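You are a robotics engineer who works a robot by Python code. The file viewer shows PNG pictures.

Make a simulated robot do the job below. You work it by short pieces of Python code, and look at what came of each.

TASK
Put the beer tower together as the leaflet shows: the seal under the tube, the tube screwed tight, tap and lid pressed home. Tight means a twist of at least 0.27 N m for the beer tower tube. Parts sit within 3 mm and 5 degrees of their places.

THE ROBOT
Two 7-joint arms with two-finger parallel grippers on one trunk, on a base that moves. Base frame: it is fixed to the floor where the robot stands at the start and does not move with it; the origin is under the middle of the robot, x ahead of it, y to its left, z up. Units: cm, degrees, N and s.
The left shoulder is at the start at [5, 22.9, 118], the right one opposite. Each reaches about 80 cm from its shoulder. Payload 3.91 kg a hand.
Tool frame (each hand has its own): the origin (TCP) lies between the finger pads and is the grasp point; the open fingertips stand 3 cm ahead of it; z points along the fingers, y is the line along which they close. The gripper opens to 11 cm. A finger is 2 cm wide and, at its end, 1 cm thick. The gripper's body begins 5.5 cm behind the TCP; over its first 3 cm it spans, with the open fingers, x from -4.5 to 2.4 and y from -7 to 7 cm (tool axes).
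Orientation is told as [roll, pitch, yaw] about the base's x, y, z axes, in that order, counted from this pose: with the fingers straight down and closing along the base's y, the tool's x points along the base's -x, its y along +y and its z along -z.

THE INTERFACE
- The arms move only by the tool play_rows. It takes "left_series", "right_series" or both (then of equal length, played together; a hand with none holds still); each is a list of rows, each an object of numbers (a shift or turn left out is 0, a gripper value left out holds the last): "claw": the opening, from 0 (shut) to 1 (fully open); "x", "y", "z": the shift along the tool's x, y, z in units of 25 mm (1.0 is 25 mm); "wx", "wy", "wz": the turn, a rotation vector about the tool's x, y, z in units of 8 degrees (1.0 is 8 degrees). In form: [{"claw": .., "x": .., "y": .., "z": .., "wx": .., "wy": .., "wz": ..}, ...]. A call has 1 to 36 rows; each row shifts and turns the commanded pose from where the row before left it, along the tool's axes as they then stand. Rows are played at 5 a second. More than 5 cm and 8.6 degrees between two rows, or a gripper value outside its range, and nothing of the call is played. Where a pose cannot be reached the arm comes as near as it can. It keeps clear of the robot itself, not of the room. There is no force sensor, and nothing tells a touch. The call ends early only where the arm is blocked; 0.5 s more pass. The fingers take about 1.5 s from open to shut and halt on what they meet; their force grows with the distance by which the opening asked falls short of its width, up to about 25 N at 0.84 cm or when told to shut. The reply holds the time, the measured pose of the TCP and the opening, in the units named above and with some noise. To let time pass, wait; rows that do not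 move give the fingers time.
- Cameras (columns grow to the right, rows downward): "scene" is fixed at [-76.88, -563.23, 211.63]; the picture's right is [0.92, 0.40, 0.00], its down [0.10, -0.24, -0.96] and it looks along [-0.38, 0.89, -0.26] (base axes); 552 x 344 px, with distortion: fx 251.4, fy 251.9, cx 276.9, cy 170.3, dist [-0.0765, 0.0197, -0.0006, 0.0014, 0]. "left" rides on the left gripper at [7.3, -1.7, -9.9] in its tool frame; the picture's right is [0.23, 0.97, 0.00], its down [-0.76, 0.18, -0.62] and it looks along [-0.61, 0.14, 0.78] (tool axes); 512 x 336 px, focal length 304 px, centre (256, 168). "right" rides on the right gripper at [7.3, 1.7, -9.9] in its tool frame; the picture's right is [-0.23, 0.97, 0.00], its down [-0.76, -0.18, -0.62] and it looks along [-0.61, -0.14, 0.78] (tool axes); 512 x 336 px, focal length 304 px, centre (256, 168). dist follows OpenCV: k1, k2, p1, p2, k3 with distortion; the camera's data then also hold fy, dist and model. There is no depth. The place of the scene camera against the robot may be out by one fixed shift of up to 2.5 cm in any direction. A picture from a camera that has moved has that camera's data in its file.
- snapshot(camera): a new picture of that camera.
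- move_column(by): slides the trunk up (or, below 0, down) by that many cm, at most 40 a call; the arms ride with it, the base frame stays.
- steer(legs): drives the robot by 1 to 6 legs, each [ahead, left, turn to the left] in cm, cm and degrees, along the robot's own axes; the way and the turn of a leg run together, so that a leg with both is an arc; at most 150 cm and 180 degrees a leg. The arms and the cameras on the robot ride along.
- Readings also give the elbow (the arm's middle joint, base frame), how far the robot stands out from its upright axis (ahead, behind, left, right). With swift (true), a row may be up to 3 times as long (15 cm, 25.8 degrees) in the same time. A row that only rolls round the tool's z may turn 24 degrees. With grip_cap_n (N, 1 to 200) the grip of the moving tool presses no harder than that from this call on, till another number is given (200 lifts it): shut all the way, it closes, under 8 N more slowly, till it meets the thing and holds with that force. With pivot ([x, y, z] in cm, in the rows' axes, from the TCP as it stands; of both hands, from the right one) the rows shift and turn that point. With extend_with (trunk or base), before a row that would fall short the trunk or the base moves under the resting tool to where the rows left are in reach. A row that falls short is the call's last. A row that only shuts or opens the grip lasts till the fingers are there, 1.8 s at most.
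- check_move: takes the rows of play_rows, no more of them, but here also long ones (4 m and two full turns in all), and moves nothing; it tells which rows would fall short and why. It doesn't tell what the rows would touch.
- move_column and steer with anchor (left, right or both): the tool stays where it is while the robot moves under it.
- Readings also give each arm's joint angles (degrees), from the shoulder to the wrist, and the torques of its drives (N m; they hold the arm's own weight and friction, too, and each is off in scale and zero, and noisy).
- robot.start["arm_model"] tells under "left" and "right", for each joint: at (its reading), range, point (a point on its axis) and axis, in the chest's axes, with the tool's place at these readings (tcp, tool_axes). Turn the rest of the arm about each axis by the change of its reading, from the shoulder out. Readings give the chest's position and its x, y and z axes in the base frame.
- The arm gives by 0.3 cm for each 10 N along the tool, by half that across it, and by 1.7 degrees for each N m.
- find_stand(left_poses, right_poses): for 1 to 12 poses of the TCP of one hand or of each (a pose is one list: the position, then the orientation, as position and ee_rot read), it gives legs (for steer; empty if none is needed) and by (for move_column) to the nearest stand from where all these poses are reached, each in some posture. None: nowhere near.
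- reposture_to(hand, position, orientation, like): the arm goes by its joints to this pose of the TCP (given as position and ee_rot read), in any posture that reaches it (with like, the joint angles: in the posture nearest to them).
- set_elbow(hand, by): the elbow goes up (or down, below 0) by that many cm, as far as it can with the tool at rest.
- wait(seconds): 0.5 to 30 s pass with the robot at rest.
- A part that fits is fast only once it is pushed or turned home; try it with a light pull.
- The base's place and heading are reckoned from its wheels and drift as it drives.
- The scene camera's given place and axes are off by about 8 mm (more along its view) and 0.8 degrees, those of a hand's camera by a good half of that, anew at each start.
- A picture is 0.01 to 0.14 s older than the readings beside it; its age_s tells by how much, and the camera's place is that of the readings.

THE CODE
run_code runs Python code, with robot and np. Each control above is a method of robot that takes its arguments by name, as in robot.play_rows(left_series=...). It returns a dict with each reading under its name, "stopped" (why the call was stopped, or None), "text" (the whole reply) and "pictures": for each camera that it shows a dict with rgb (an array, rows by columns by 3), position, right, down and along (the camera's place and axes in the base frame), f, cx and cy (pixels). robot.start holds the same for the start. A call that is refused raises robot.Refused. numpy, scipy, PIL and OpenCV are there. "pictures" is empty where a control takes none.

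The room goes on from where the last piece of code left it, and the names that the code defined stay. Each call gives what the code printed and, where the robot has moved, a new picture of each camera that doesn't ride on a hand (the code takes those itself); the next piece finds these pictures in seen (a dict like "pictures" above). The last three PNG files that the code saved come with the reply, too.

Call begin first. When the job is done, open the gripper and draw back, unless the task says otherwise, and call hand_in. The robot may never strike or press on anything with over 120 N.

Request:
begin()

```text
The code runs in /workdir/runs/start0.
t: 0.0
left_position: [33.72, 24.35, 115.41]
left_ee_rot: [0.1, 0.0, 0.0]
left_grip_width: 10.99
left_joint angles: [-16.2, 131.3, 36.3, 121.9, -49.2, 80.6, -132.5]
left_joint torques: [6.26, 4.94, 4.14, -4.35, 0.17, -0.06, -0.03]
left_elbow: [12.53, 45.22, 137.75]
right_position: [40.35, -10.29, 115.01]
right_ee_rot: [0.1, 0.1, -0.1]
right_grip_width: 10.98
right_joint angles: [104.0, 31.7, -77.1, 103.6, -73.0, 106.4, -104.1]
right_joint torques: [13.13, -0.28, 5.72, -1.41, 0.06, 0.06, -0.09]
right_elbow: [31.62, -37.48, 124.87]
trunk travel left (down, up): [-40.0, 10.3]
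robot x, y, heading: [0.1, -0.07, 0.1]
stands out: [44.9, 29.5, 52.8, 43.8]
chest position: [-0.13, -0.01, 117.9]
chest axes: [[1.0, 0.0, 0.0], [0.0, 1.0, 0.0], [0.0, 0.0, 1.0]]
at 0 s; pictures: scene
```

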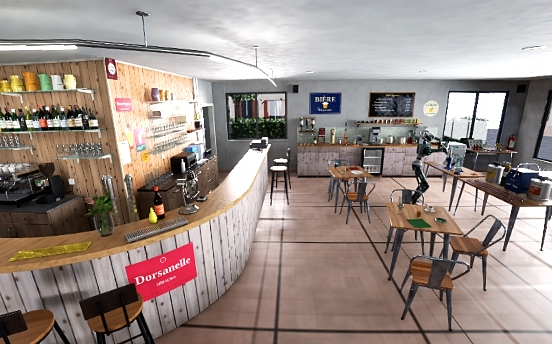

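```python
from PIL import Image
import cv2, json
print(robot.start.keys())
print(robot.start['arm_model'])
def save(p,name,s=2):
    im=Image.fromarray(p['rgb'] if isinstance(p,dict) else p)
    im=im.resize((im.width*s,im.height*s),Image.LANCZOS); im.save(name)
r=robot.snapshot(camera='left'); print(r['text']); L=r['pictures']['left']
print({k:v for k,v in L.items() if k!='rgb'})
r=robot.snapshot(camera='right'); R=r['pictures']['right']
save(L,'l.png'); save(R,'r.png')
S=robot.start['pictures']['scene']
save(S['rgb'][110:240,370:552],'s.png',6)
```

```text
dict_keys(['stopped', 'text', 't', 'left_position', 'left_ee_rot', 'left_grip_width', 'left_joint angles', 'left_joint torques', 'left_elbow', 'right_position', 'right_ee_rot', 'right_grip_width', 'right_joint angles', 'right_joint torques', 'right_elbow', 'trunk travel left (down, up)', 'robot x, y, heading', 'stands out', 'chest position', 'chest axes', 'pictures', 'arm_model'])
{'left': {'at': [-16.17, 131.26, 36.27, 121.86, -49.16, 80.64, -132.45], 'range': [[-66.0, 170.0], [-23.0, 147.0], [-147.0, 147.0], [2.0, 144.0], [-164.0, 164.0], [-115.0, 115.0], [-172.0, 172.0]], 'point': [[5.0, 16.46, 0.0], [5.0, 22.9, 0.0], [6.71, 29.89, 5.89], [12.49, 45.42, 20.04], [20.14, 39.3, 19.77], [33.72, 24.44, 16.46], [33.72, 24.44, 10.96]], 'axis': [[0.0, -1.0, 0.0], [0.9605, 0.0, -0.2784], [-0.1836, -0.7517, -0.6334], [0.3995, 0.5316, -0.7468], [-0.6659, 0.7282, 0.1622], [0.7379, 0.6749, -0.0004], [0.0, 0.0007, 1.0]], 'slides': [False, False, False, False, False, False, False], 'tcp': [33.72, 24.43, -2.54], 'tool_axes': [[-1.0, 0.0002, 0.0], [0.0002, 1.0, -0.0007], [0.0, -0.0007, -1.0]]}, 'right': {'at': [103.96, 31.69, -77.12, 103.64, -73.03, 106.36, -104.14], 'range': [[-66.0, 170.0], [-23.0, 147.0], [-147.0, 147.0], [2.0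, 144.0], [-164.0, 164.0], [-115.0, 115.0], [-172.0, 172.0]], 'point': [[5.0, -16.46, 0.0], [5.0, -22.9, 0.0], [12.68, -27.79, 1.91], [31.49, -37.53, 7.04], [35.57, -29.23, 10.31], [40.38, -10.26, 16.06], [40.38, -10.26, 10.56]], 'axis': [[0.0, -1.0, 0.0], [0.2412, 0.0, -0.9705], [0.8258, -0.5253, 0.2053], [-0.3488, -0.1897, 0.9178], [0.236, 0.93, 0.2819], [-0.9693, 0.2459, 0.0005], [-0.0004, 0.0003, -1.0]], 'slides': [False, False, False, False, False, False, False], 'tcp': [40.37, -10.25, -2.94], 'tool_axes': [[-1.0, 0.0016, 0.0004], [0.0016, 1.0, 0.0003], [-0.0004, 0.0003, -1.0]]}}
taken
{'position': array([ 26.36,  22.67, 125.51]), 'right': array([-2.264e-01,  9.741e-01,  8.000e-04]), 'down': array([0.7627, 0.1768, 0.6222]), 'along': array([ 0.6058,  0.1415, -0.783 ]), 'f': 303.7, 'cx': 256.0, 'cy': 168.0, 'age_s': 0.018}
at 0 s; pictures: l.png, r.png, s.png
```

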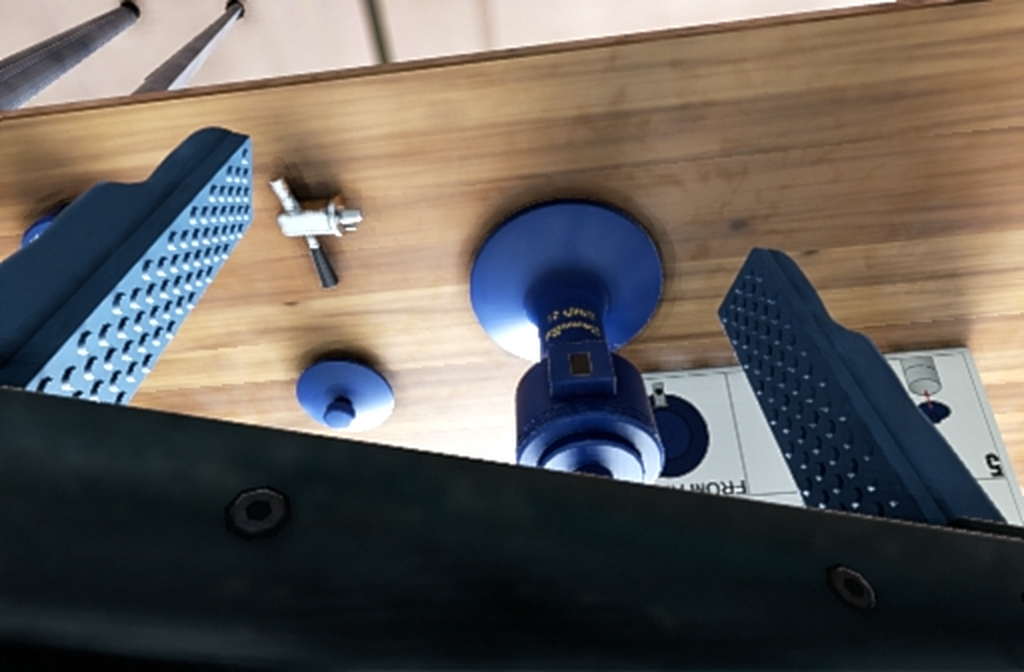

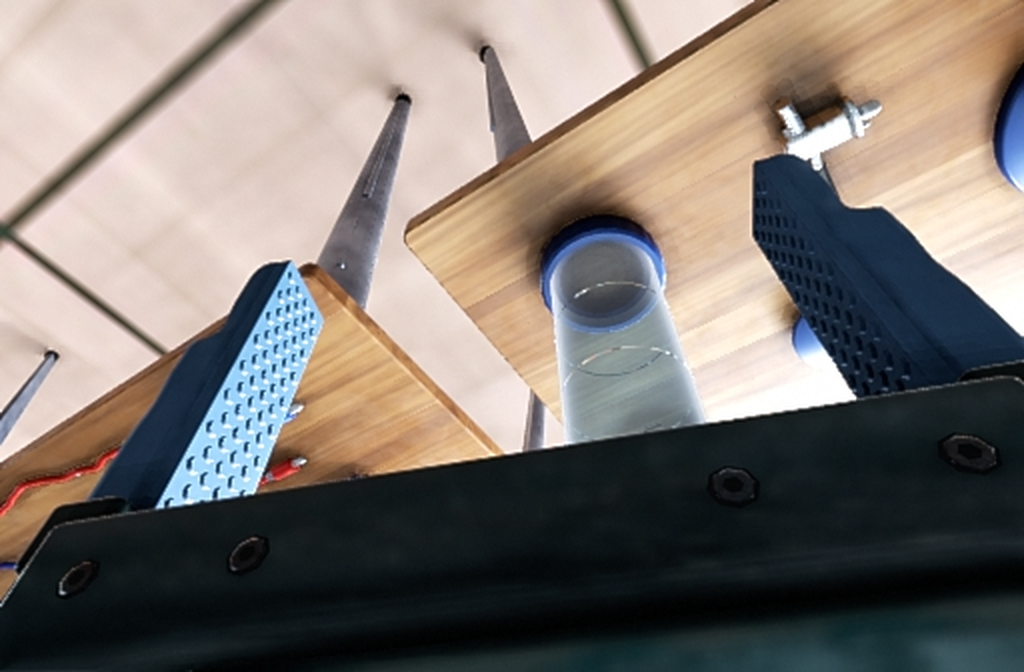

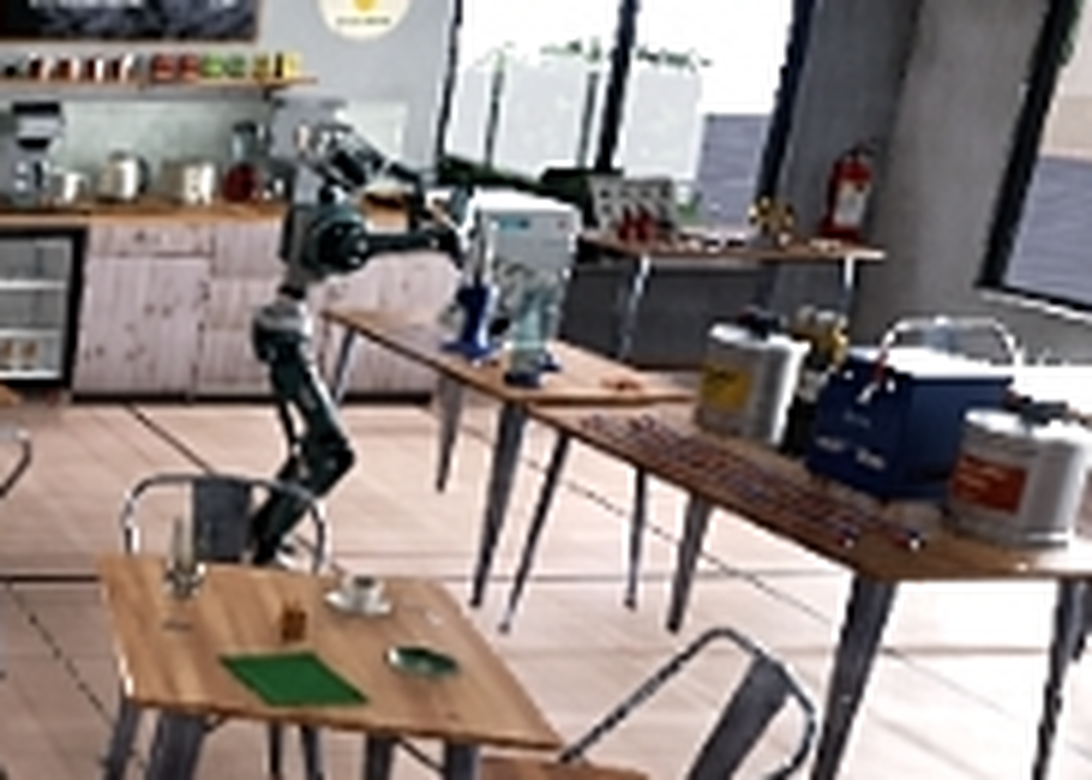

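```python
from scipy.spatial.transform import Rotation as Rot, Slerp
R0=np.diag([-1.,1,-1])
def rpy2R(e): return Rot.from_euler('xyz',e,degrees=True).as_matrix()@R0
def R2rpy(M): return Rot.from_matrix(M@R0).as_euler('xyz',degrees=True)
def ray(p,u,v):
    d=np.array(p['along'])+np.array(p['right'])*(u-p['cx'])/p['f']+np.array(p['down'])*(v-p['cy'])/p['f']
    return np.array(p['position'],float),d/np.linalg.norm(d)
def onz(p,u,v,z):
    o,d=ray(p,u,v); return o+d*(z-o[2])/d[2]
def proj(p,X):
    d=np.array(X,float)-p['position']; z=d@p['along']
    return np.stack([p['cx']+p['f']*(d@p['right'])/z,p['cy']+p['f']*(d@p['down'])/z],-1)
def tri(obs):
    A=np.zeros((3,3));b=np.zeros(3);rs=[]
    for p,u,v in obs:
        o,d=ray(p,u,v);M=np.eye(3)-np.outer(d,d);A+=M;b+=M@o;rs.append((o,M))
    X=np.linalg.solve(A,b)
    return X,[round(float(np.linalg.norm(M@(X-o))),2) for o,M in rs]
print(tri([(L,180,108),(R,440,53)]))
print(tri([(L,139,91),(R,390,51)]))
for n,(p,u,v) in dict(base=(L,283,140),lid=(L,172,198),tube=(R,301,137),e1=(L,0,57),e2=(L,500,0),corner=(R,203,118),leaf=(L,485,175)).items(): print(n,onz(p,u,v,75))
```

```text
(array([53.98718014, 15.41713092, 77.38832665]), [0.4, 0.4])
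(array([52.43611845,  8.2360516 , 76.72727684]), [0.16, 0.16])
base [57.33791731 35.40132674 75.        ]
lid [78.40968209 14.93977858 75.        ]
tube [66.29573468 -7.34573283 75.        ]
e1 [ 52.23137063 -14.50868281  75.        ]
e2 [26.44950416 59.71880372 75.        ]
corner [ 57.96220345 -24.51123901  75.        ]
leaf [56.128905   80.54705625 75.        ]
at 0 s; pictures: none, as the robot has not moved
```

```python
ST={'r':robot.start}
def upd(r):
    if 'left_position' in r: ST['r']=r
    return r
def pose(h):
    r=ST['r']; return np.array(r[h+'_position'],float), rpy2R(r[h+'_ee_rot'])
def mkrows(p0,M0,p1,M1,step=3.0,astep=7.0,claw=None,n=None):
    p1=np.array(p1,float)
    rv=Rot.from_matrix(M0.T@M1).as_rotvec(degrees=True)
    if n is None: n=max(1,int(np.ceil(max(np.linalg.norm(p1-p0)/step,np.linalg.norm(rv)/astep))))
    rows=[];M=M0.copy();dR=Rot.from_rotvec(rv/n,degrees=True).as_matrix()
    for i in range(n):
        d=M.T@(p1-p0)/n/2.5; w=rv/n/8
        row=dict(x=float(d[0]),y=float(d[1]),z=float(d[2]),wx=float(w[0]),wy=float(w[1]),wz=float(w[2]))
        if claw is not None: row['claw']=claw
        rows.append(row); M=M@dR
    return rows
def show(h=None):
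    r=ST['r']
    for k in ([h] if h else ['left','right']):
        print(k,r[k+'_position'],r[k+'_ee_rot'],'w',r[k+'_grip_width'],'q',r[k+'_joint angles'],'elb',r[k+'_elbow'])
def play(h,rows,**kw):
    for i in range(0,len(rows),36):
        r=upd(robot.play_rows(**{h+'_series':rows[i:i+36]},**kw))
        if r['stopped']: print('STOPPED',r['stopped']); break
    return r
def move(h,p=None,M=None,step=3.0,astep=7.0,claw=None,quiet=False,**kw):
    p0,M0=pose(h)
    if p is None: p=p0
    if M is None: M=M0
    M=np.array(M,float)
    if M.shape==(3,): M=rpy2R(M)
    r=play(h,mkrows(p0,M0,p,M,step,astep,claw),**kw)
    if not quiet: show(h)
    return r
def chk(h,p,M):
    p0,M0=pose(h);M=np.array(M,float)
    if M.shape==(3,): M=rpy2R(M)
    r=robot.check_move(**{h+'_series':mkrows(p0,M0,p,M,5,10)}); print(r['text']); return r
PICS={}
def snap(h,name=None,s=2,rot=False):
    r=robot.snapshot(camera=h); p=r['pictures'][h]
    if name:
        PICS[name]=p
        save(p['rgb'][::-1,::-1].copy() if rot else p,name+'.png',s)
    return p
PICS['L0']=L;PICS['R0']=R
r=upd(robot.move_column(by=10)); print(r['text'])
chk('left',[45,50,128],[0,-10,20])
```

```text
t: 1.8
left_position: [33.7, 24.42, 125.54]
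left_ee_rot: [0.0, 0.0, 0.0]
left_grip_width: 10.99
left_joint angles: [-16.1, 131.2, 36.4, 121.7, -49.0, 80.9, -132.5]
left_joint torques: [6.74, 5.39, 4.36, -4.71, 0.25, -0.01, 0.0]
left_elbow: [12.76, 45.43, 147.95]
right_position: [40.33, -10.33, 124.96]
right_ee_rot: [0.1, 0.2, -0.1]
right_grip_width: 10.98
right_joint angles: [104.0, 31.7, -77.0, 103.5, -73.0, 106.5, -104.2]
right_joint torques: [13.67, -0.57, 5.96, -2.11, 0.09, 0.12, -0.09]
right_elbow: [31.49, -37.54, 135.08]
trunk travel left (down, up): [-50.0, 0.3]
robot x, y, heading: [0.1, -0.07, 0.1]
stands out: [44.9, 29.5, 52.8, 43.8]
chest position: [-0.01, -0.04, 127.82]
chest axes: [[1.0, 0.0, -0.0002], [0.0, 1.0, 0.0], [0.0002, 0.0, 1.0]]
every row is in reach
at 2 s; pictures: scene
```

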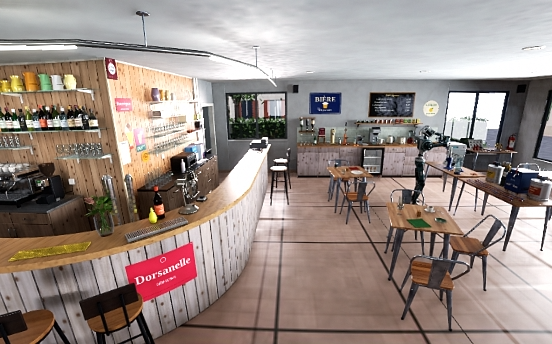

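```python
snap('left','L1',rot=True)
move('left',[33,30,127],[0,-25,0])
move('right',[36,-12,127],[0,-25,20])
snap('left','L2',rot=True);snap('right','R2',rot=True)
```

```text
left [33.06, 29.96, 126.87] [-0.1, -25.0, -0.1] w 10.99 q [6.7, 107.7, 26.8, 135.5, -72.8, 83.2, -128.8] elb [5.34, 52.25, 138.37]
right [36.13, -12.05, 127.15] [0.0, -25.3, 20.2] w 10.98 q [108.5, 45.4, -72.3, 129.4, -83.1, 94.7, -114.2] elb [26.64, -43.59, 135.99]
at 4 s; pictures: scene, L1.png, L2.png, R2.png
```

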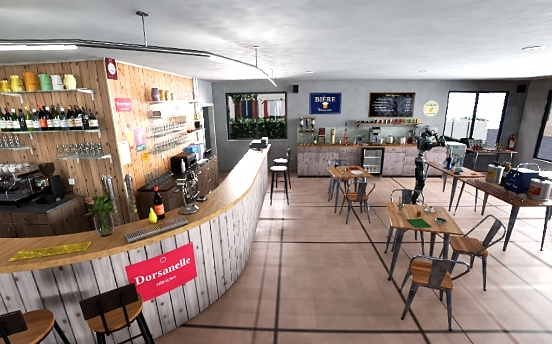

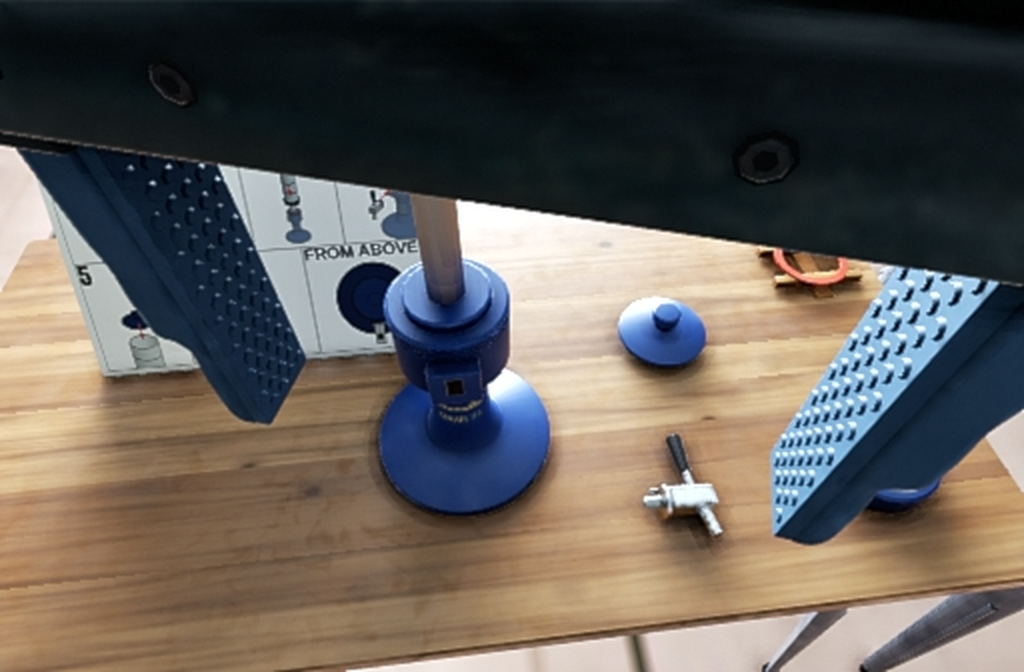

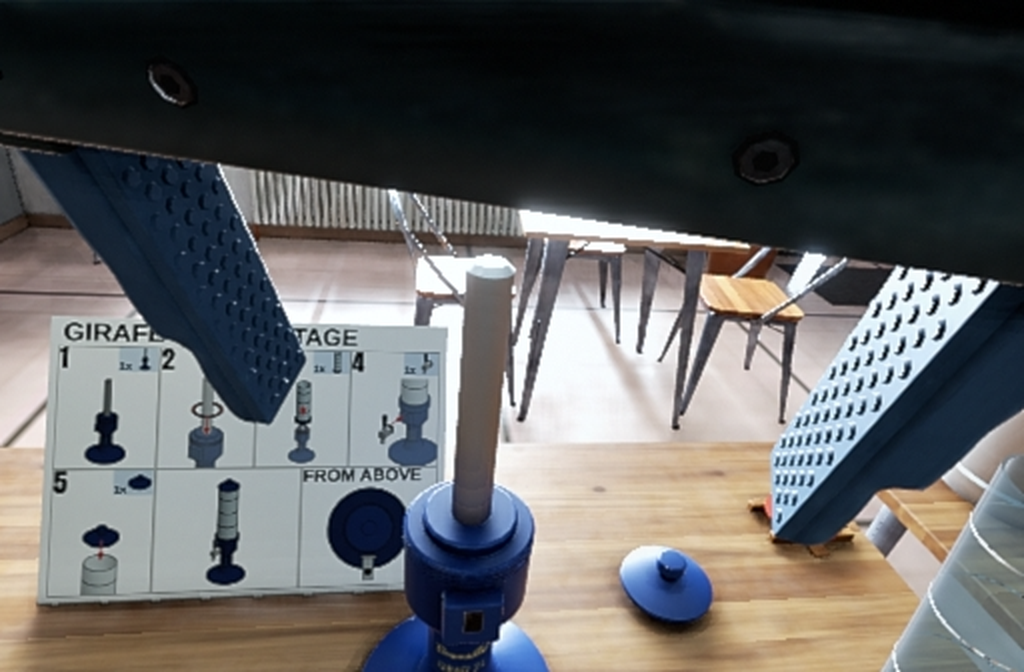

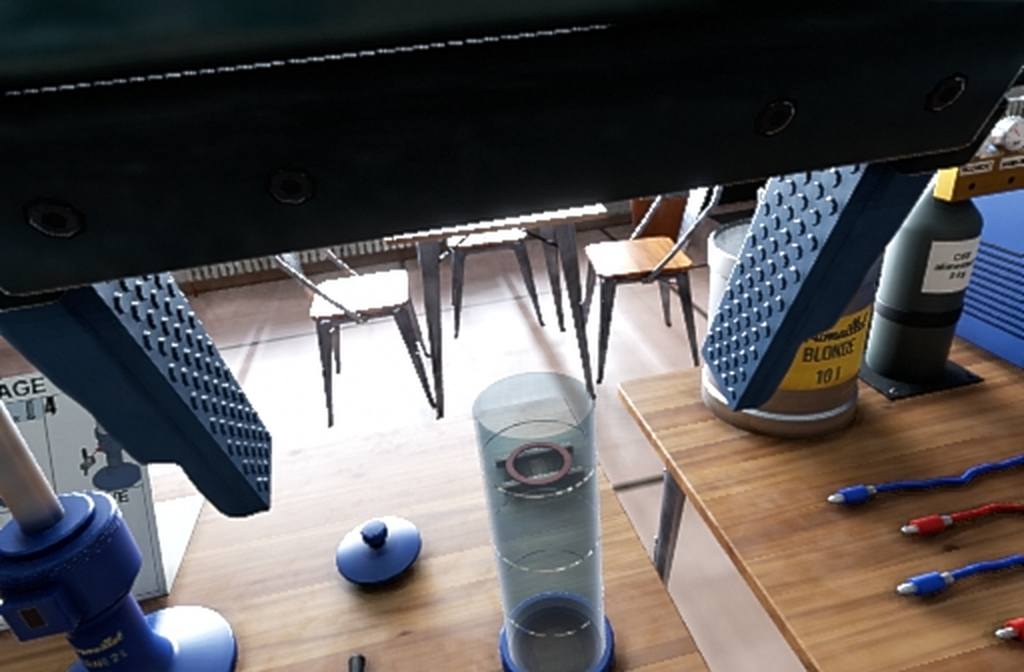

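```python
def U(name,x,y,s=2): # from rotated, scaled display coordinates
    return (PICS[name],511-(x/s-0.5+0.5/s),335-(y/s-0.5+0.5/s))
print('socket',tri([U('L1',455,386),U('L2',473,623),U('R2',33,618),(L,290,181.5)]))
print('lid knob',tri([U('L1',667,313),U('L2',672,560),U('R2',373,528),(L,169,207)]))
print('seal',tri([U('L1',811,263),U('R2',538,463)]))
print('leaflet bl',tri([U('L1',104,375),U('L2',39,602),(L,485,174)]))
print('rodbase',tri([U('L1',447,292),U('L2',472,513),U('R2',42,517)]))
print('rod top',[onz(*U('L2',491,265),z) for z in (105,110,115,120)])
print('tube top',[onz(*U('R2',534,405),z) for z in (100,105,110,115)])
print('tube bot',onz(*U('R2',557,640),77))
```

```text
socket (array([52.29930519, 33.44363383, 93.59429415]), [0.18, 0.5, 0.34, 0.14])
lid knob (array([76.07775051, 15.2775442 , 80.47792989]), [0.24, 0.38, 0.55, 0.34])
seal (array([91.0630165 , -3.01687965, 78.93030252]), [0.27, 0.27])
leaflet bl (array([55.04243145, 78.43978465, 76.5034301 ]), [0.27, 0.2, 0.16])
rodbase (array([57.91615464, 35.29407134, 98.7867533 ]), [0.06, 0.56, 0.58])
rod top [array([ 93.93519727,  43.03668902, 105.        ]), array([ 81.0486102 ,  40.37457305, 110.        ]), array([ 68.16202313,  37.71245708, 115.        ]), array([ 55.27543607,  35.05034111, 120.        ])]
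tube top [array([ 74.4514817,  -6.0393551, 100.       ]), array([ 67.00122705,  -7.27506753, 105.        ]), array([ 59.5509724 ,  -8.51077996, 110.        ]), array([ 52.10071775,  -9.74649239, 115.        ])]
tube bot [65.95575013 -7.50465614 77.        ]
at 4 s; pictures: none, as the robot has not moved
```

```python
chk('left',[42,57,108],[0,-35,12])
move('left',[36,55,120],[0,-30,12])
move('left',[42,57,106],[0,-35,12])
p=snap('left','L3',rot=True,s=3)
```

```text
every row is in reach
left [35.98, 55.1, 119.83] [-0.2, -29.9, 12.1] w 10.99 q [-16.1, 67.4, 53.2, 110.1, -108.8, 100.5, -168.9] elb [3.39, 52.09, 117.53]
left [41.96, 57.05, 106.11] [0.3, -35.0, 11.7] w 10.99 q [-16.7, 61.2, 32.0, 101.3, -120.2, 71.9, -172.8] elb [2.91, 50.63, 113.88]
at 8 s; pictures: scene, L3.png
```

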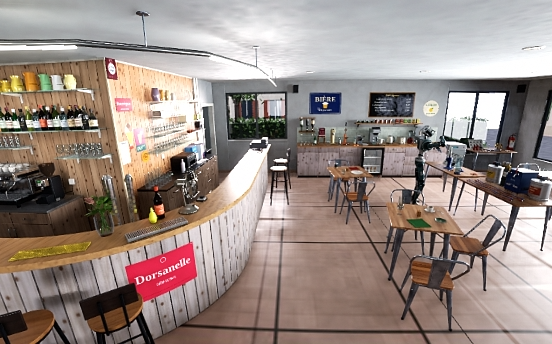

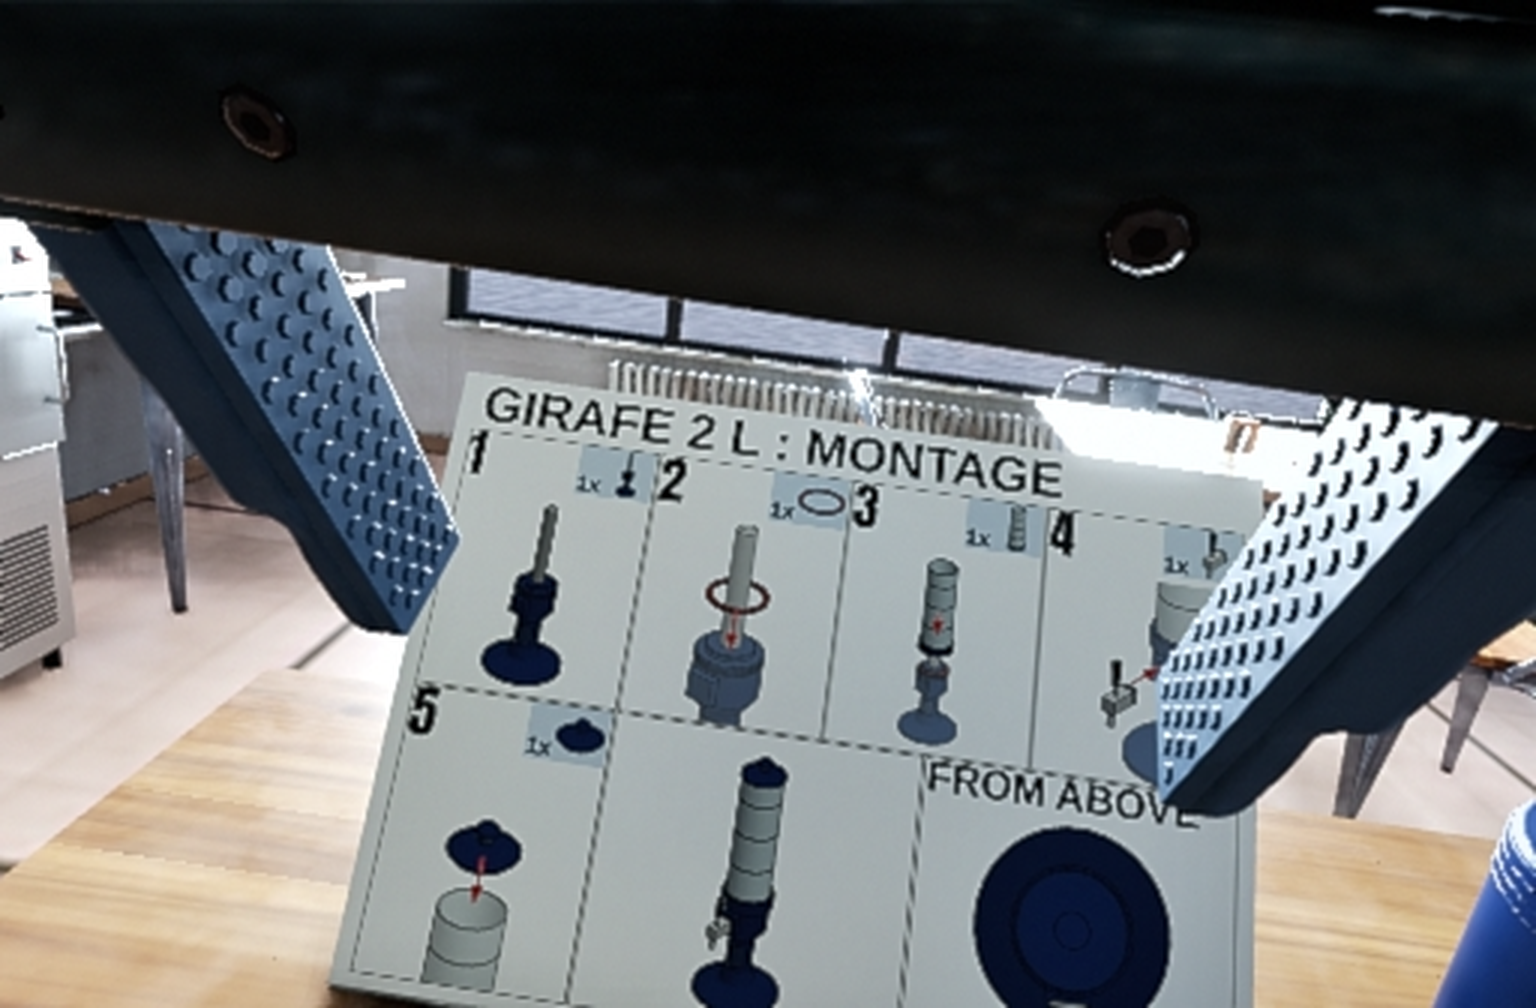

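```python
move('left',[51,56,103],[0,-25,5])
p=snap('left','L4',rot=True,s=3)
```

```text
left [49.2, 56.27, 103.65] [-0.1, -27.1, 6.4] w 10.99 q [37.6, 78.6, -41.6, 81.7, -101.4, 58.3, -173.3] elb [10.73, 52.76, 123.58]
at 10 s; pictures: scene, L4.png
```

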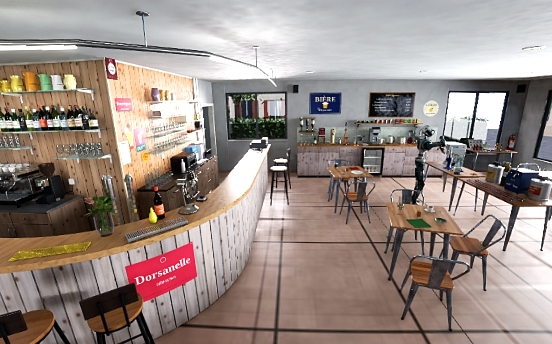

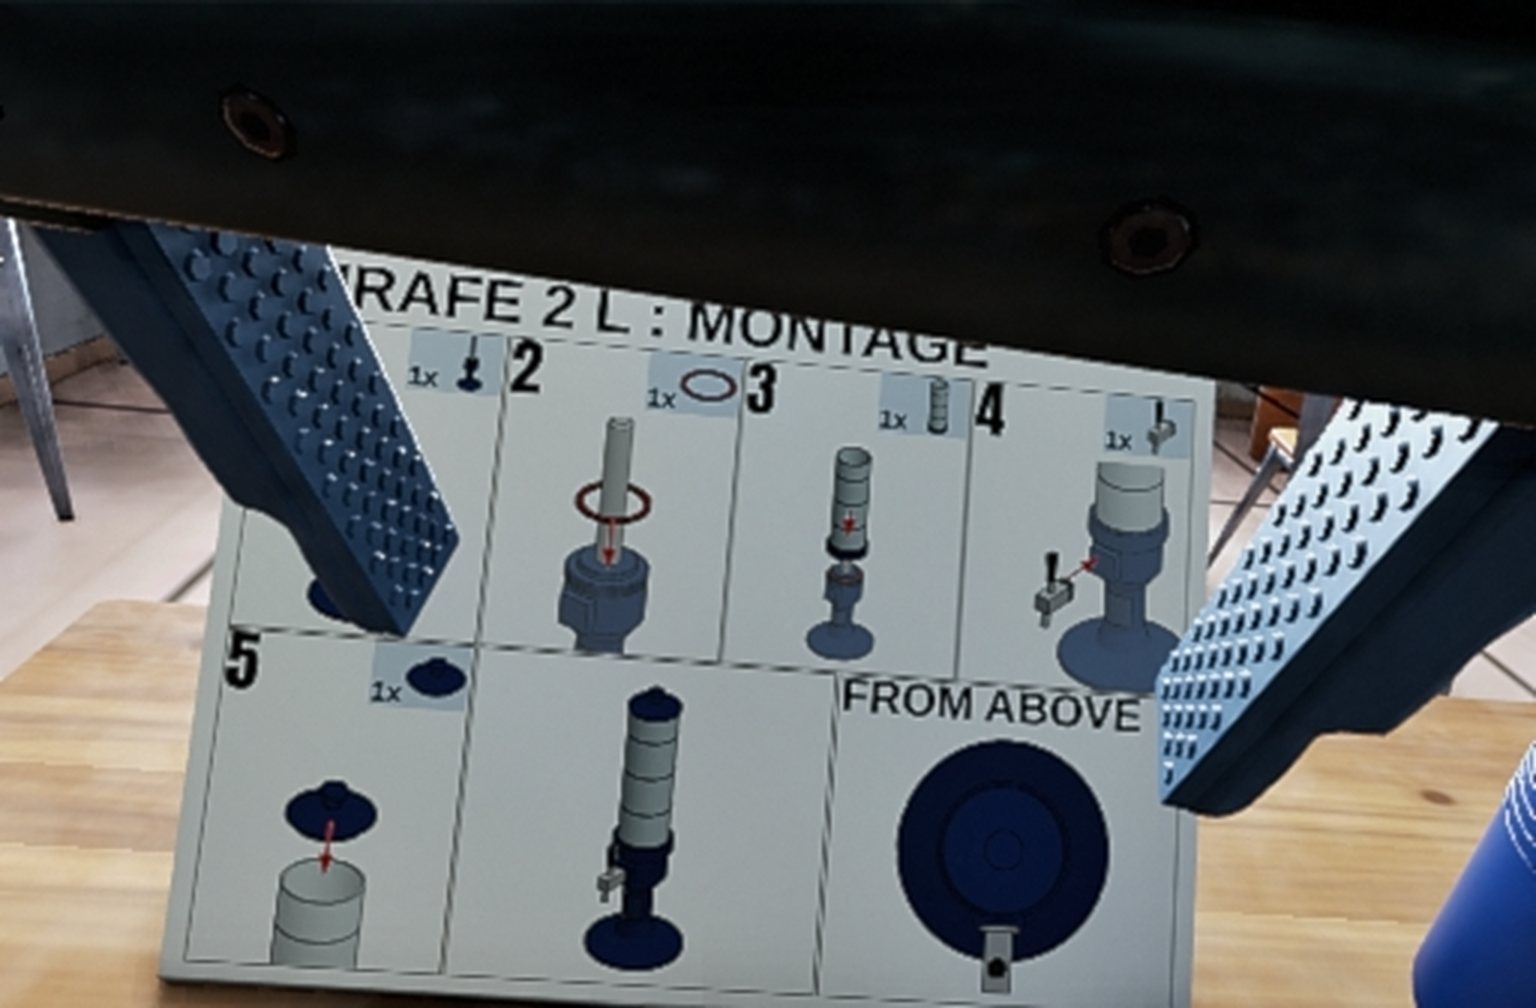

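```python
print(ST['r']['text'])
move('left',[36,50,118],[0,-20,0])
move('left',[32,26,124],[0,0,0])
move('right',[36,-14,126],[0,40,0])
snap('right','R5',rot=True)
AM=robot.start['arm_model']
def fk(h,q):
    m=AM[h];T=np.eye(4);pts=[]
    for i in range(7):
        a=np.array(m['axis'][i]);a=a/np.linalg.norm(a);pt=np.array(m['point'][i])
        pts.append(T[:3,:3]@pt+T[:3,3])
        Rr=Rot.from_rotvec(a*np.radians(q[i]-m['at'][i])).as_matrix()
        A=np.eye(4);A[:3,:3]=Rr;A[:3,3]=pt-Rr@pt;T=T@A
    return T[:3,:3]@np.array(m['tcp'])+T[:3,3],T[:3,:3]@np.array(m['tool_axes']).T,np.array(pts)
for h in ['left','right']:
    p,M,pts=fk(h,ST['r'][h+'_joint angles']);print(p+ST['r']['chest position'],R2rpy(M),pts[3]+ST['r']['chest position'])
```

```text
t: 10.0
left_position: [49.2, 56.27, 103.65]
left_ee_rot: [-0.1, -27.1, 6.4]
left_grip_width: 10.99
left_joint angles: [37.6, 78.6, -41.6, 81.7, -101.4, 58.3, -173.3]
left_joint torques: [7.76, 9.4, 6.5, 0.44, 0.02, -0.44, -0.04]
left_elbow: [10.73, 52.76, 123.58]
left hand out of reach, approached as far as the arm can: row 4 (row 4: joint 7 at its end (1 is at the shoulder); short by 2.0 cm and 2.0 degrees)
right_position: [36.07, -12.04, 127.05]
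right_ee_rot: [-0.1, -25.0, 20.1]
right_grip_width: 10.98
right_joint angles: [108.2, 45.4, -72.6, 129.6, -83.4, 94.6, -114.0]
right_joint torques: [10.68, -0.23, 4.92, -3.32, -0.41, -0.08, -0.01]
right_elbow: [26.77, -43.62, 136.1]
left joints allow a turn about the tool's z of: [0.0, -340.0]
trunk travel left (down, up): [-50.0, 0.3]
robot x, y, heading: [0.1, -0.07, 0.1]
stands out: [52.1, 29.5, 63.3, 50.2]
chest position: [0.05, -0.01, 128.26]
chest axes: [[1.0, 0.0, 0.0], [0.0, 1.0, 0.0], [0.0, 0.0, 1.0]]
left [35.89, 49.93, 118.01] [0.4, -20.0, 0.0] w 10.99 q [46.0, 109.7, -42.2, 112.8, -79.1, 69.9, -170.2] elb [-0.28, 52.48, 135.68]
left [32.16, 25.86, 124.12] [0.2, -0.3, 0.4] w 10.99 q [92.0, 63.5, -59.0, 126.3, -68.7, 115.4, -111.9] elb [20.13, 49.93, 129.29]
right [35.87, -13.78, 126.1] [0.4, 39.9, 0.0] w 10.98 q [111.9, 32.8, -97.9, 90.6, -35.5, 113.4, -113.9] elb [30.29, -38.11, 138.08]
[ 32.09050159  25.63134529 124.08032946] [ 0.06968686 -0.17189159  0.08770643] [ 20.22593376  49.7447355  129.60521629]
[ 35.83105376 -14.03631829 126.11654082] [ 0.2977123  39.9225703   0.12943023] [ 30.2294255  -38.1935381  137.97124084]
at 17 s; pictures: scene, R5.png
```

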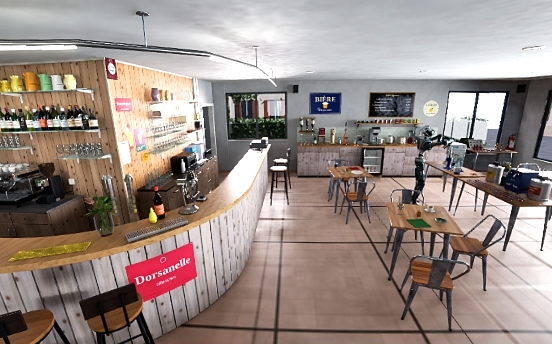

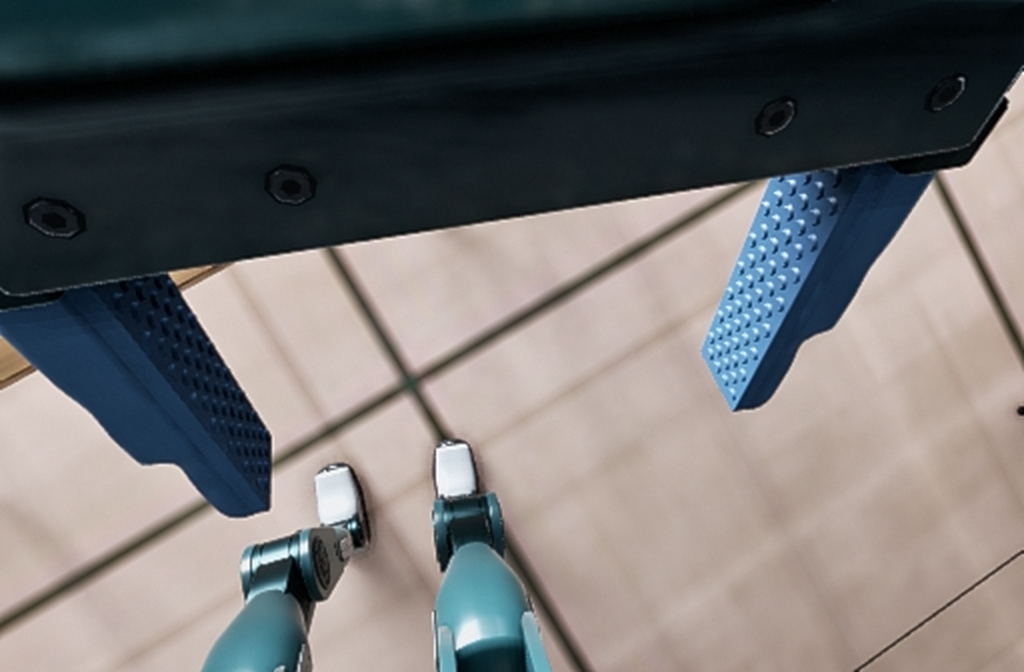

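```python
def play(h,rows,**kw):
    for i in range(0,len(rows),36):
        r=upd(robot.play_rows(**{h+'_series':rows[i:i+36]},**kw))
        bad=[l for l in r['text'].split('\n') if ('out of reach' in l or 'blocked' in l or 'short' in l)]
        if bad: print('!!',bad)
        if r['stopped']: print('STOPPED',r['stopped'])
        if bad or r['stopped']: break
    return r
print([onz(L,0,57,75.5),onz(L,400,6,75.5),onz(R,203,118,75.5),onz(R,385,0,75.5)])
print(tri([(R,241,25),(L,117,5)]),tri([(R,201,49),(L,64,5)]))
move('left',[33,14,130],[0,-10,0])
move('right',[33,-22,128],[0,-10,10])
r=upd(robot.steer(legs=[[15,0,0]]));print(r['text'])
snap('left','L6',rot=True);snap('right','R6',rot=True)
```

```text
[array([ 51.97526916, -14.14064992,  75.5       ]), array([30.47075459, 45.5124201 , 75.5       ]), array([ 57.71363056, -24.35232197,  75.5       ]), array([45.45120902,  7.73179386, 75.5       ])]
(array([ 59.03199212, -20.3332291 ,   5.05493919]), [0.32, 0.32]) (array([ 62.39138413, -36.55991588,   9.16333698]), [0.66, 0.66])
left [33.11, 14.18, 130.08] [-0.1, -9.8, 0.0] w 10.99 q [117.9, 42.9, -76.5, 120.9, -64.5, 104.4, -97.1] elb [25.94, 42.42, 139.61]
right [32.97, -22.24, 127.89] [0.0, -10.3, 10.1] w 10.98 q [125.2, 61.4, -88.0, 126.9, -64.8, 100.1, -121.4] elb [18.44, -49.44, 137.86]
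t: 22.0
left_position: [48.22, 14.11, 130.08]
left_ee_rot: [-0.1, -9.7, 0.1]
left_grip_width: 10.99
left_joint angles: [117.9, 42.9, -76.5, 121.0, -64.6, 104.3, -97.1]
left_joint torques: [8.67, -0.72, 4.44, -3.74, 0.04, -0.11, -0.04]
left_elbow: [41.06, 42.8, 139.67]
right_position: [48.16, -22.11, 127.8]
right_ee_rot: [0.0, -9.9, 10.0]
right_grip_width: 10.98
right_joint angles: [125.1, 61.2, -88.1, 126.7, -64.9, 100.1, -121.5]
right_joint torques: [8.74, -2.96, 4.44, -3.37, -0.09, 0.0, -0.06]
right_elbow: [33.91, -48.92, 137.8]
trunk travel left (down, up): [-50.0, 0.3]
robot x, y, heading: [14.95, -0.03, 0.1]
stands out: [36.8, 29.5, 49.0, 55.0]
chest position: [15.17, 0.01, 127.94]
chest axes: [[1.0, 0.001, -0.0008], [-0.001, 1.0, 0.0], [0.0008, 0.0, 1.0]]
at 22 s; pictures: scene, L6.png, R6.png
```

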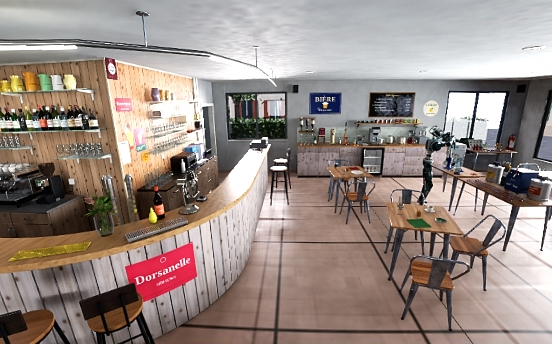

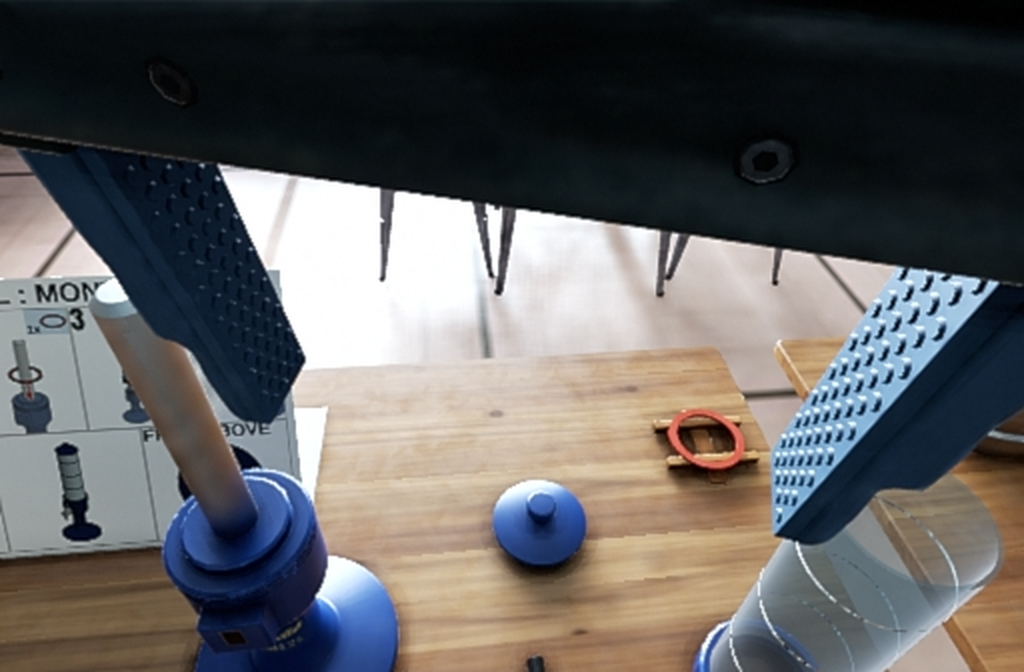

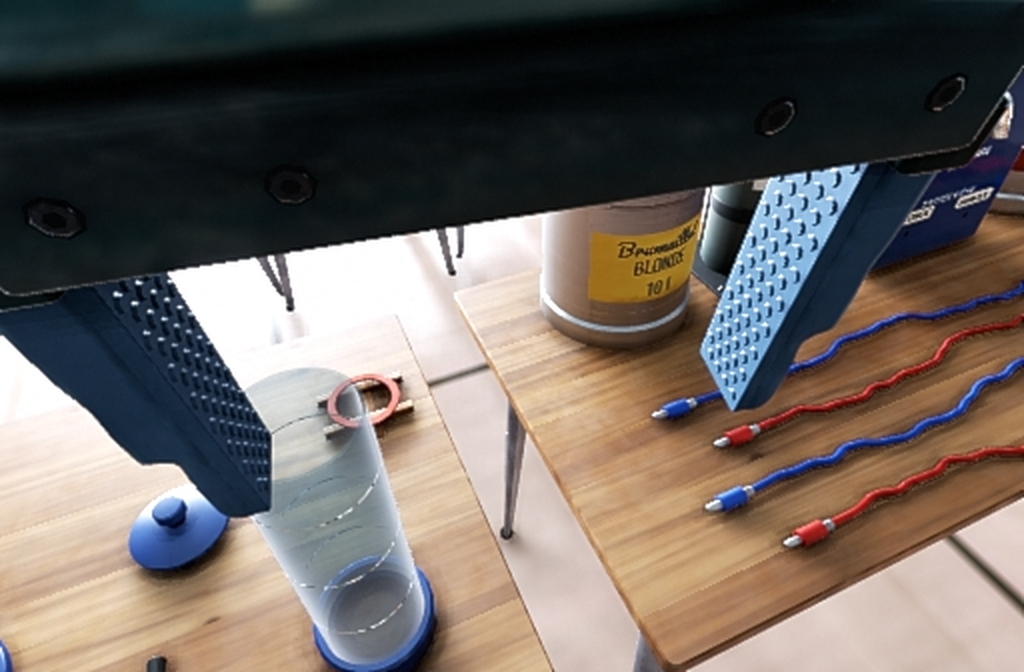

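```python
def snapc(h,name,**k):
    r=robot.snapshot(camera=h); p=r['pictures'][h]; p=dict(p); p['hand']=h; p['tcp']=pose(h); PICS[name]=p
    return p
def sheet(names,fn,cols=2,rot=True,s=1.5):
    ims=[PICS[n]['rgb'][::-1,::-1] if rot else PICS[n]['rgb'] for n in names]
    while len(ims)%cols: ims.append(np.zeros_like(ims[0]))
    a=np.vstack([np.hstack(ims[i:i+cols]) for i in range(0,len(ims),cols)])
    Image.fromarray(a).resize((int(a.shape[1]*s),int(a.shape[0]*s)),Image.LANCZOS).save(fn)
views=[([52,14,120],[0,10,0]),([58,12,112],[0,25,0]),([64,10,114],[0,0,-25]),([60,14,116],[0,15,-60])]
for i,(p,e) in enumerate(views):
    move('left',p,e); robot.wait(seconds=0.5); snapc('left','CL%d'%i)
sheet(['CL%d'%i for i in range(4)],'sheet.png')
```

```text
left [52.16, 13.86, 119.96] [0.1, 10.1, -0.2] w 10.99 q [102.7, 40.5, -85.4, 111.1, -66.5, 101.4, -106.4] elb [44.26, 41.63, 133.77]
left [57.96, 12.1, 111.89] [0.0, 25.0, 0.1] w 10.99 q [91.5, 29.4, -90.4, 87.0, -67.3, 103.5, -119.9] elb [48.36, 36.39, 129.03]
left [63.94, 10.1, 114.25] [0.0, -0.3, -25.2] w 10.99 q [95.1, 28.2, -88.6, 90.8, -85.7, 93.5, -142.6] elb [48.17, 35.85, 130.92]
left [60.14, 13.77, 115.94] [0.0, 14.4, -58.3] w 10.99 q [90.3, 28.0, -80.2, 93.4, -87.3, 114.2, -172.4] elb [48.51, 35.81, 128.97]
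at 31 s; pictures: scene, sheet.png
```

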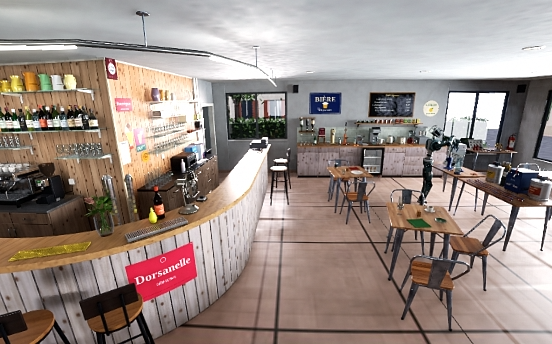

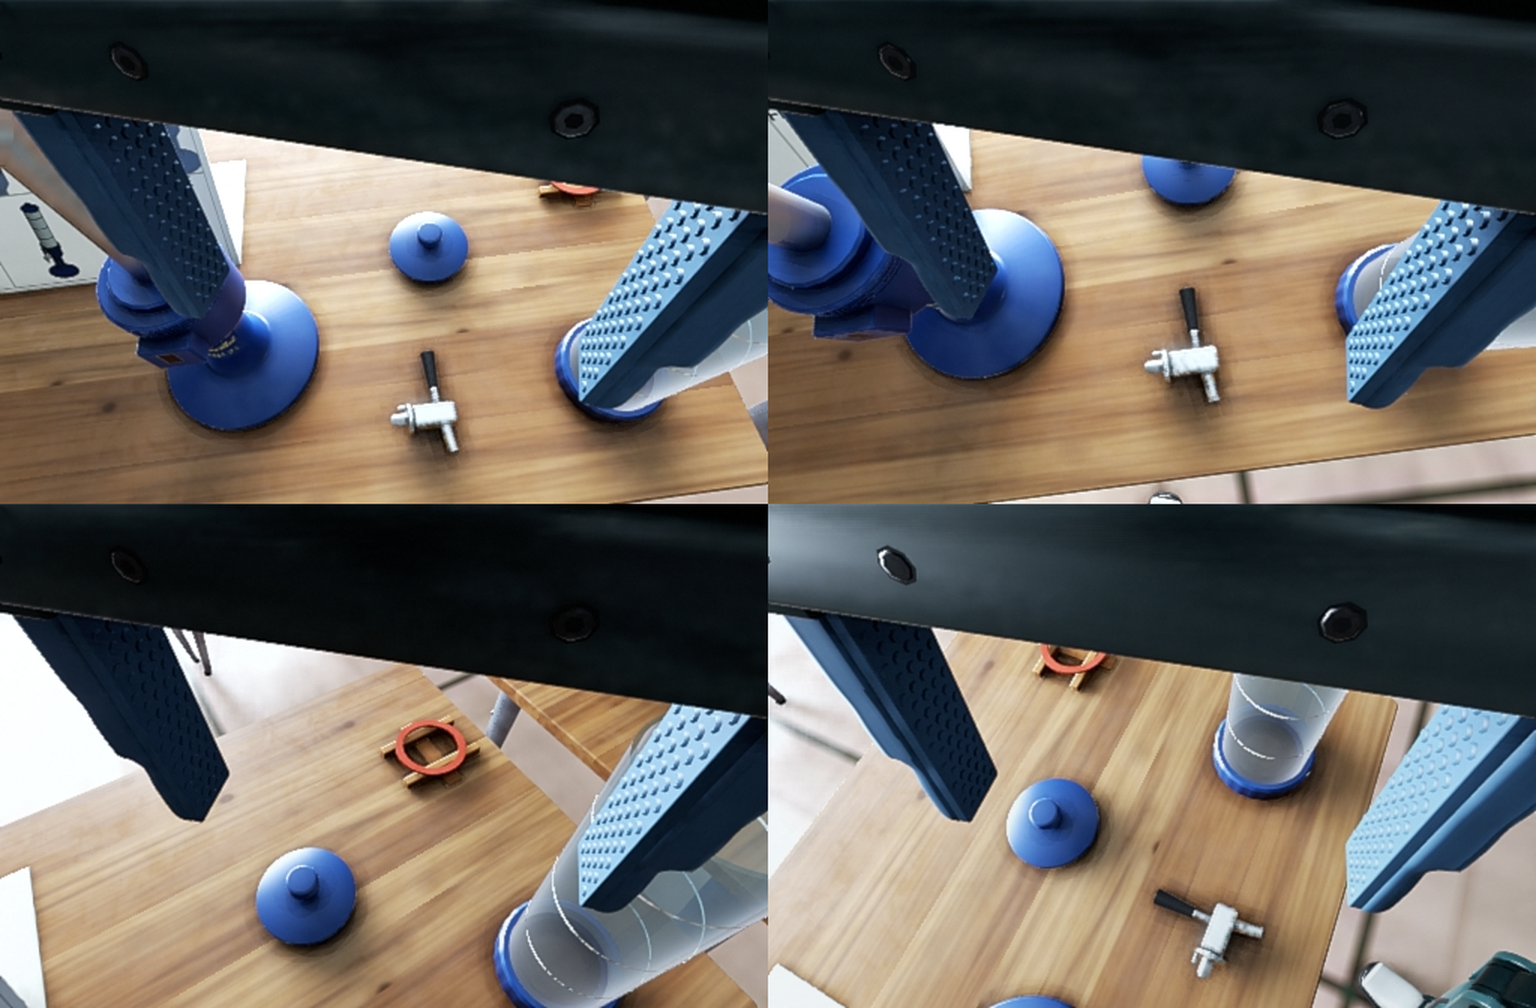

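```python
def segd(a,b,c,d):
    t=np.linspace(0,1,25)[:,None];P=a+(b-a)*t;Q=c+(d-c)*t
    return np.min(np.linalg.norm(P[:,None]-Q[None],axis=2))
OBS={'rod':(np.array([58,35.4,98.]),np.array([58,35.4,119.]),1.4),'tube':(np.array([66,-7.5,78.]),np.array([66,-7.5,103.]),4.5)}
def armpts(h,q=None):
    r=ST['r'];q=r[h+'_joint angles'] if q is None else q
    p,M,pts=fk(h,q);C=np.array(r['chest axes']).T;c=np.array(r['chest position'])
    return [C@x+c for x in (pts[1],pts[3],pts[5],p)],C@M
def clear(h,q=None):
    (s,e,w,t),M=armpts(h,q)
    return {k:[round(segd(a,b,o[0],o[1])-o[2],1) for a,b in ((s,e),(e,w),(w,t))] for k,o in OBS.items()}
print(clear('left'))
views=[([56,8,118],[0,15,0]),([54,6,118],[0,15,40]),([58,4,120],[0,25,75]),([50,8,122],[0,0,20])]
for i,(p,e) in enumerate(views):
    move('left',p,e); robot.wait(seconds=0.5); snapc('left','CL%d'%(i+4));print(clear('left'))
sheet(['CL%d'%i for i in range(4,8)],'sheet.png')
move('left',[44,30,130],[0,0,0])
views=[([50,-2,120],[0,10,20]),([56,4,116],[0,20,0]),([58,4,118],[0,10,55]),([58,8,118],[0,10,-35])]
for i,(p,e) in enumerate(views):
    move('right',p,e); robot.wait(seconds=0.5); snapc('right','CR%d'%(i));print(clear('right'))
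sheet(['CR%d'%i for i in range(4)],'sheet2.png')
```

```text
{'rod': [np.float64(12.5), np.float64(12.2), np.float64(20.4)], 'tube': [np.float64(48.9), np.float64(31.4), np.float64(21.0)]}
left [55.97, 7.91, 117.93] [0.2, 14.9, 0.3] w 10.99 q [102.5, 26.8, -92.3, 95.5, -64.6, 97.7, -109.9] elb [47.85, 35.3, 134.51]
{'rod': [np.float64(17.2), np.float64(17.0), np.float64(26.1)], 'tube': [np.float64(51.1), np.float64(32.5), np.float64(19.2)]}
left [53.88, 6.06, 117.84] [0.1, 15.1, 40.0] w 10.99 q [105.4, 31.1, -94.4, 104.1, -62.4, 84.7, -68.2] elb [46.52, 37.29, 135.65]
{'rod': [np.float64(18.8), np.float64(18.0), np.float64(27.5)], 'tube': [np.float64(52.9), np.float64(33.6), np.float64(19.0)]}
left [57.95, 4.03, 120.2] [-0.2, 25.3, 74.9] w 10.99 q [106.1, 33.7, -94.6, 100.0, -59.8, 72.5, -41.3] elb [46.07, 38.14, 135.56]
{'rod': [np.float64(19.5), np.float64(18.2), np.float64(27.6)], 'tube': [np.float64(53.8), np.float64(35.5), np.float64(17.8)]}
left [49.98, 8.07, 122.01] [0.0, -0.3, 19.9] w 10.99 q [113.8, 32.1, -91.2, 116.6, -67.1, 91.3, -75.7] elb [44.8, 37.63, 139.34]
{'rod': [np.float64(23.0), np.float64(22.7), np.float64(27.3)], 'tube': [np.float64(54.7), np.float64(39.6), np.float64(24.8)]}
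left [44.35, 29.68, 130.1] [0.0, 0.3, -0.2] w 10.99 q [126.5, 72.1, -85.4, 123.0, -56.6, 115.4, -121.1] elb [29.13, 51.82, 135.34]
right [49.83, -2.05, 119.73] [-0.2, 9.9, 20.1] w 10.98 q [110.4, 17.8, -93.9, 103.9, -61.7, 92.2, -115.0] elb [48.65, -30.75, 139.0]
{'rod': [np.float64(66.7), np.float64(40.0), np.float64(36.7)], 'tube': [np.float64(41.6), np.float64(33.6), np.float64(19.3)]}
right [56.22, 4.08, 115.93] [-0.1, 20.1, -0.1] w 10.98 q [102.8, 4.4, -98.4, 75.5, -56.9, 93.4, -110.4] elb [50.47, -23.22, 134.84]
{'rod': [np.float64(60.0), np.float64(33.5), np.float64(30.0)], 'tube': [np.float64(34.5), np.float64(27.5), np.float64(15.3)]}
right [57.89, 3.91, 118.0] [-0.2, 9.9, 54.9] w 10.98 q [106.0, 1.6, -94.9, 77.2, -70.2, 98.6, -159.8] elb [50.26, -21.96, 136.31]
{'rod': [np.float64(58.9), np.float64(32.4), np.float64(29.5)], 'tube': [np.float64(35.2), np.float64(30.7), np.float64(16.1)]}
right [58.23, 8.08, 117.96] [0.1, 10.2, -35.3] w 10.98 q [109.6, 1.6, -100.9, 75.9, -58.7, 82.3, -74.2] elb [49.38, -21.57, 138.27]
{'rod': [np.float64(59.6), np.float64(33.0), np.float64(26.0)], 'tube': [np.float64(37.1), np.float64(31.1), np.float64(18.4)]}
at 54 s; pictures: scene, sheet.png, sheet2.png
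```

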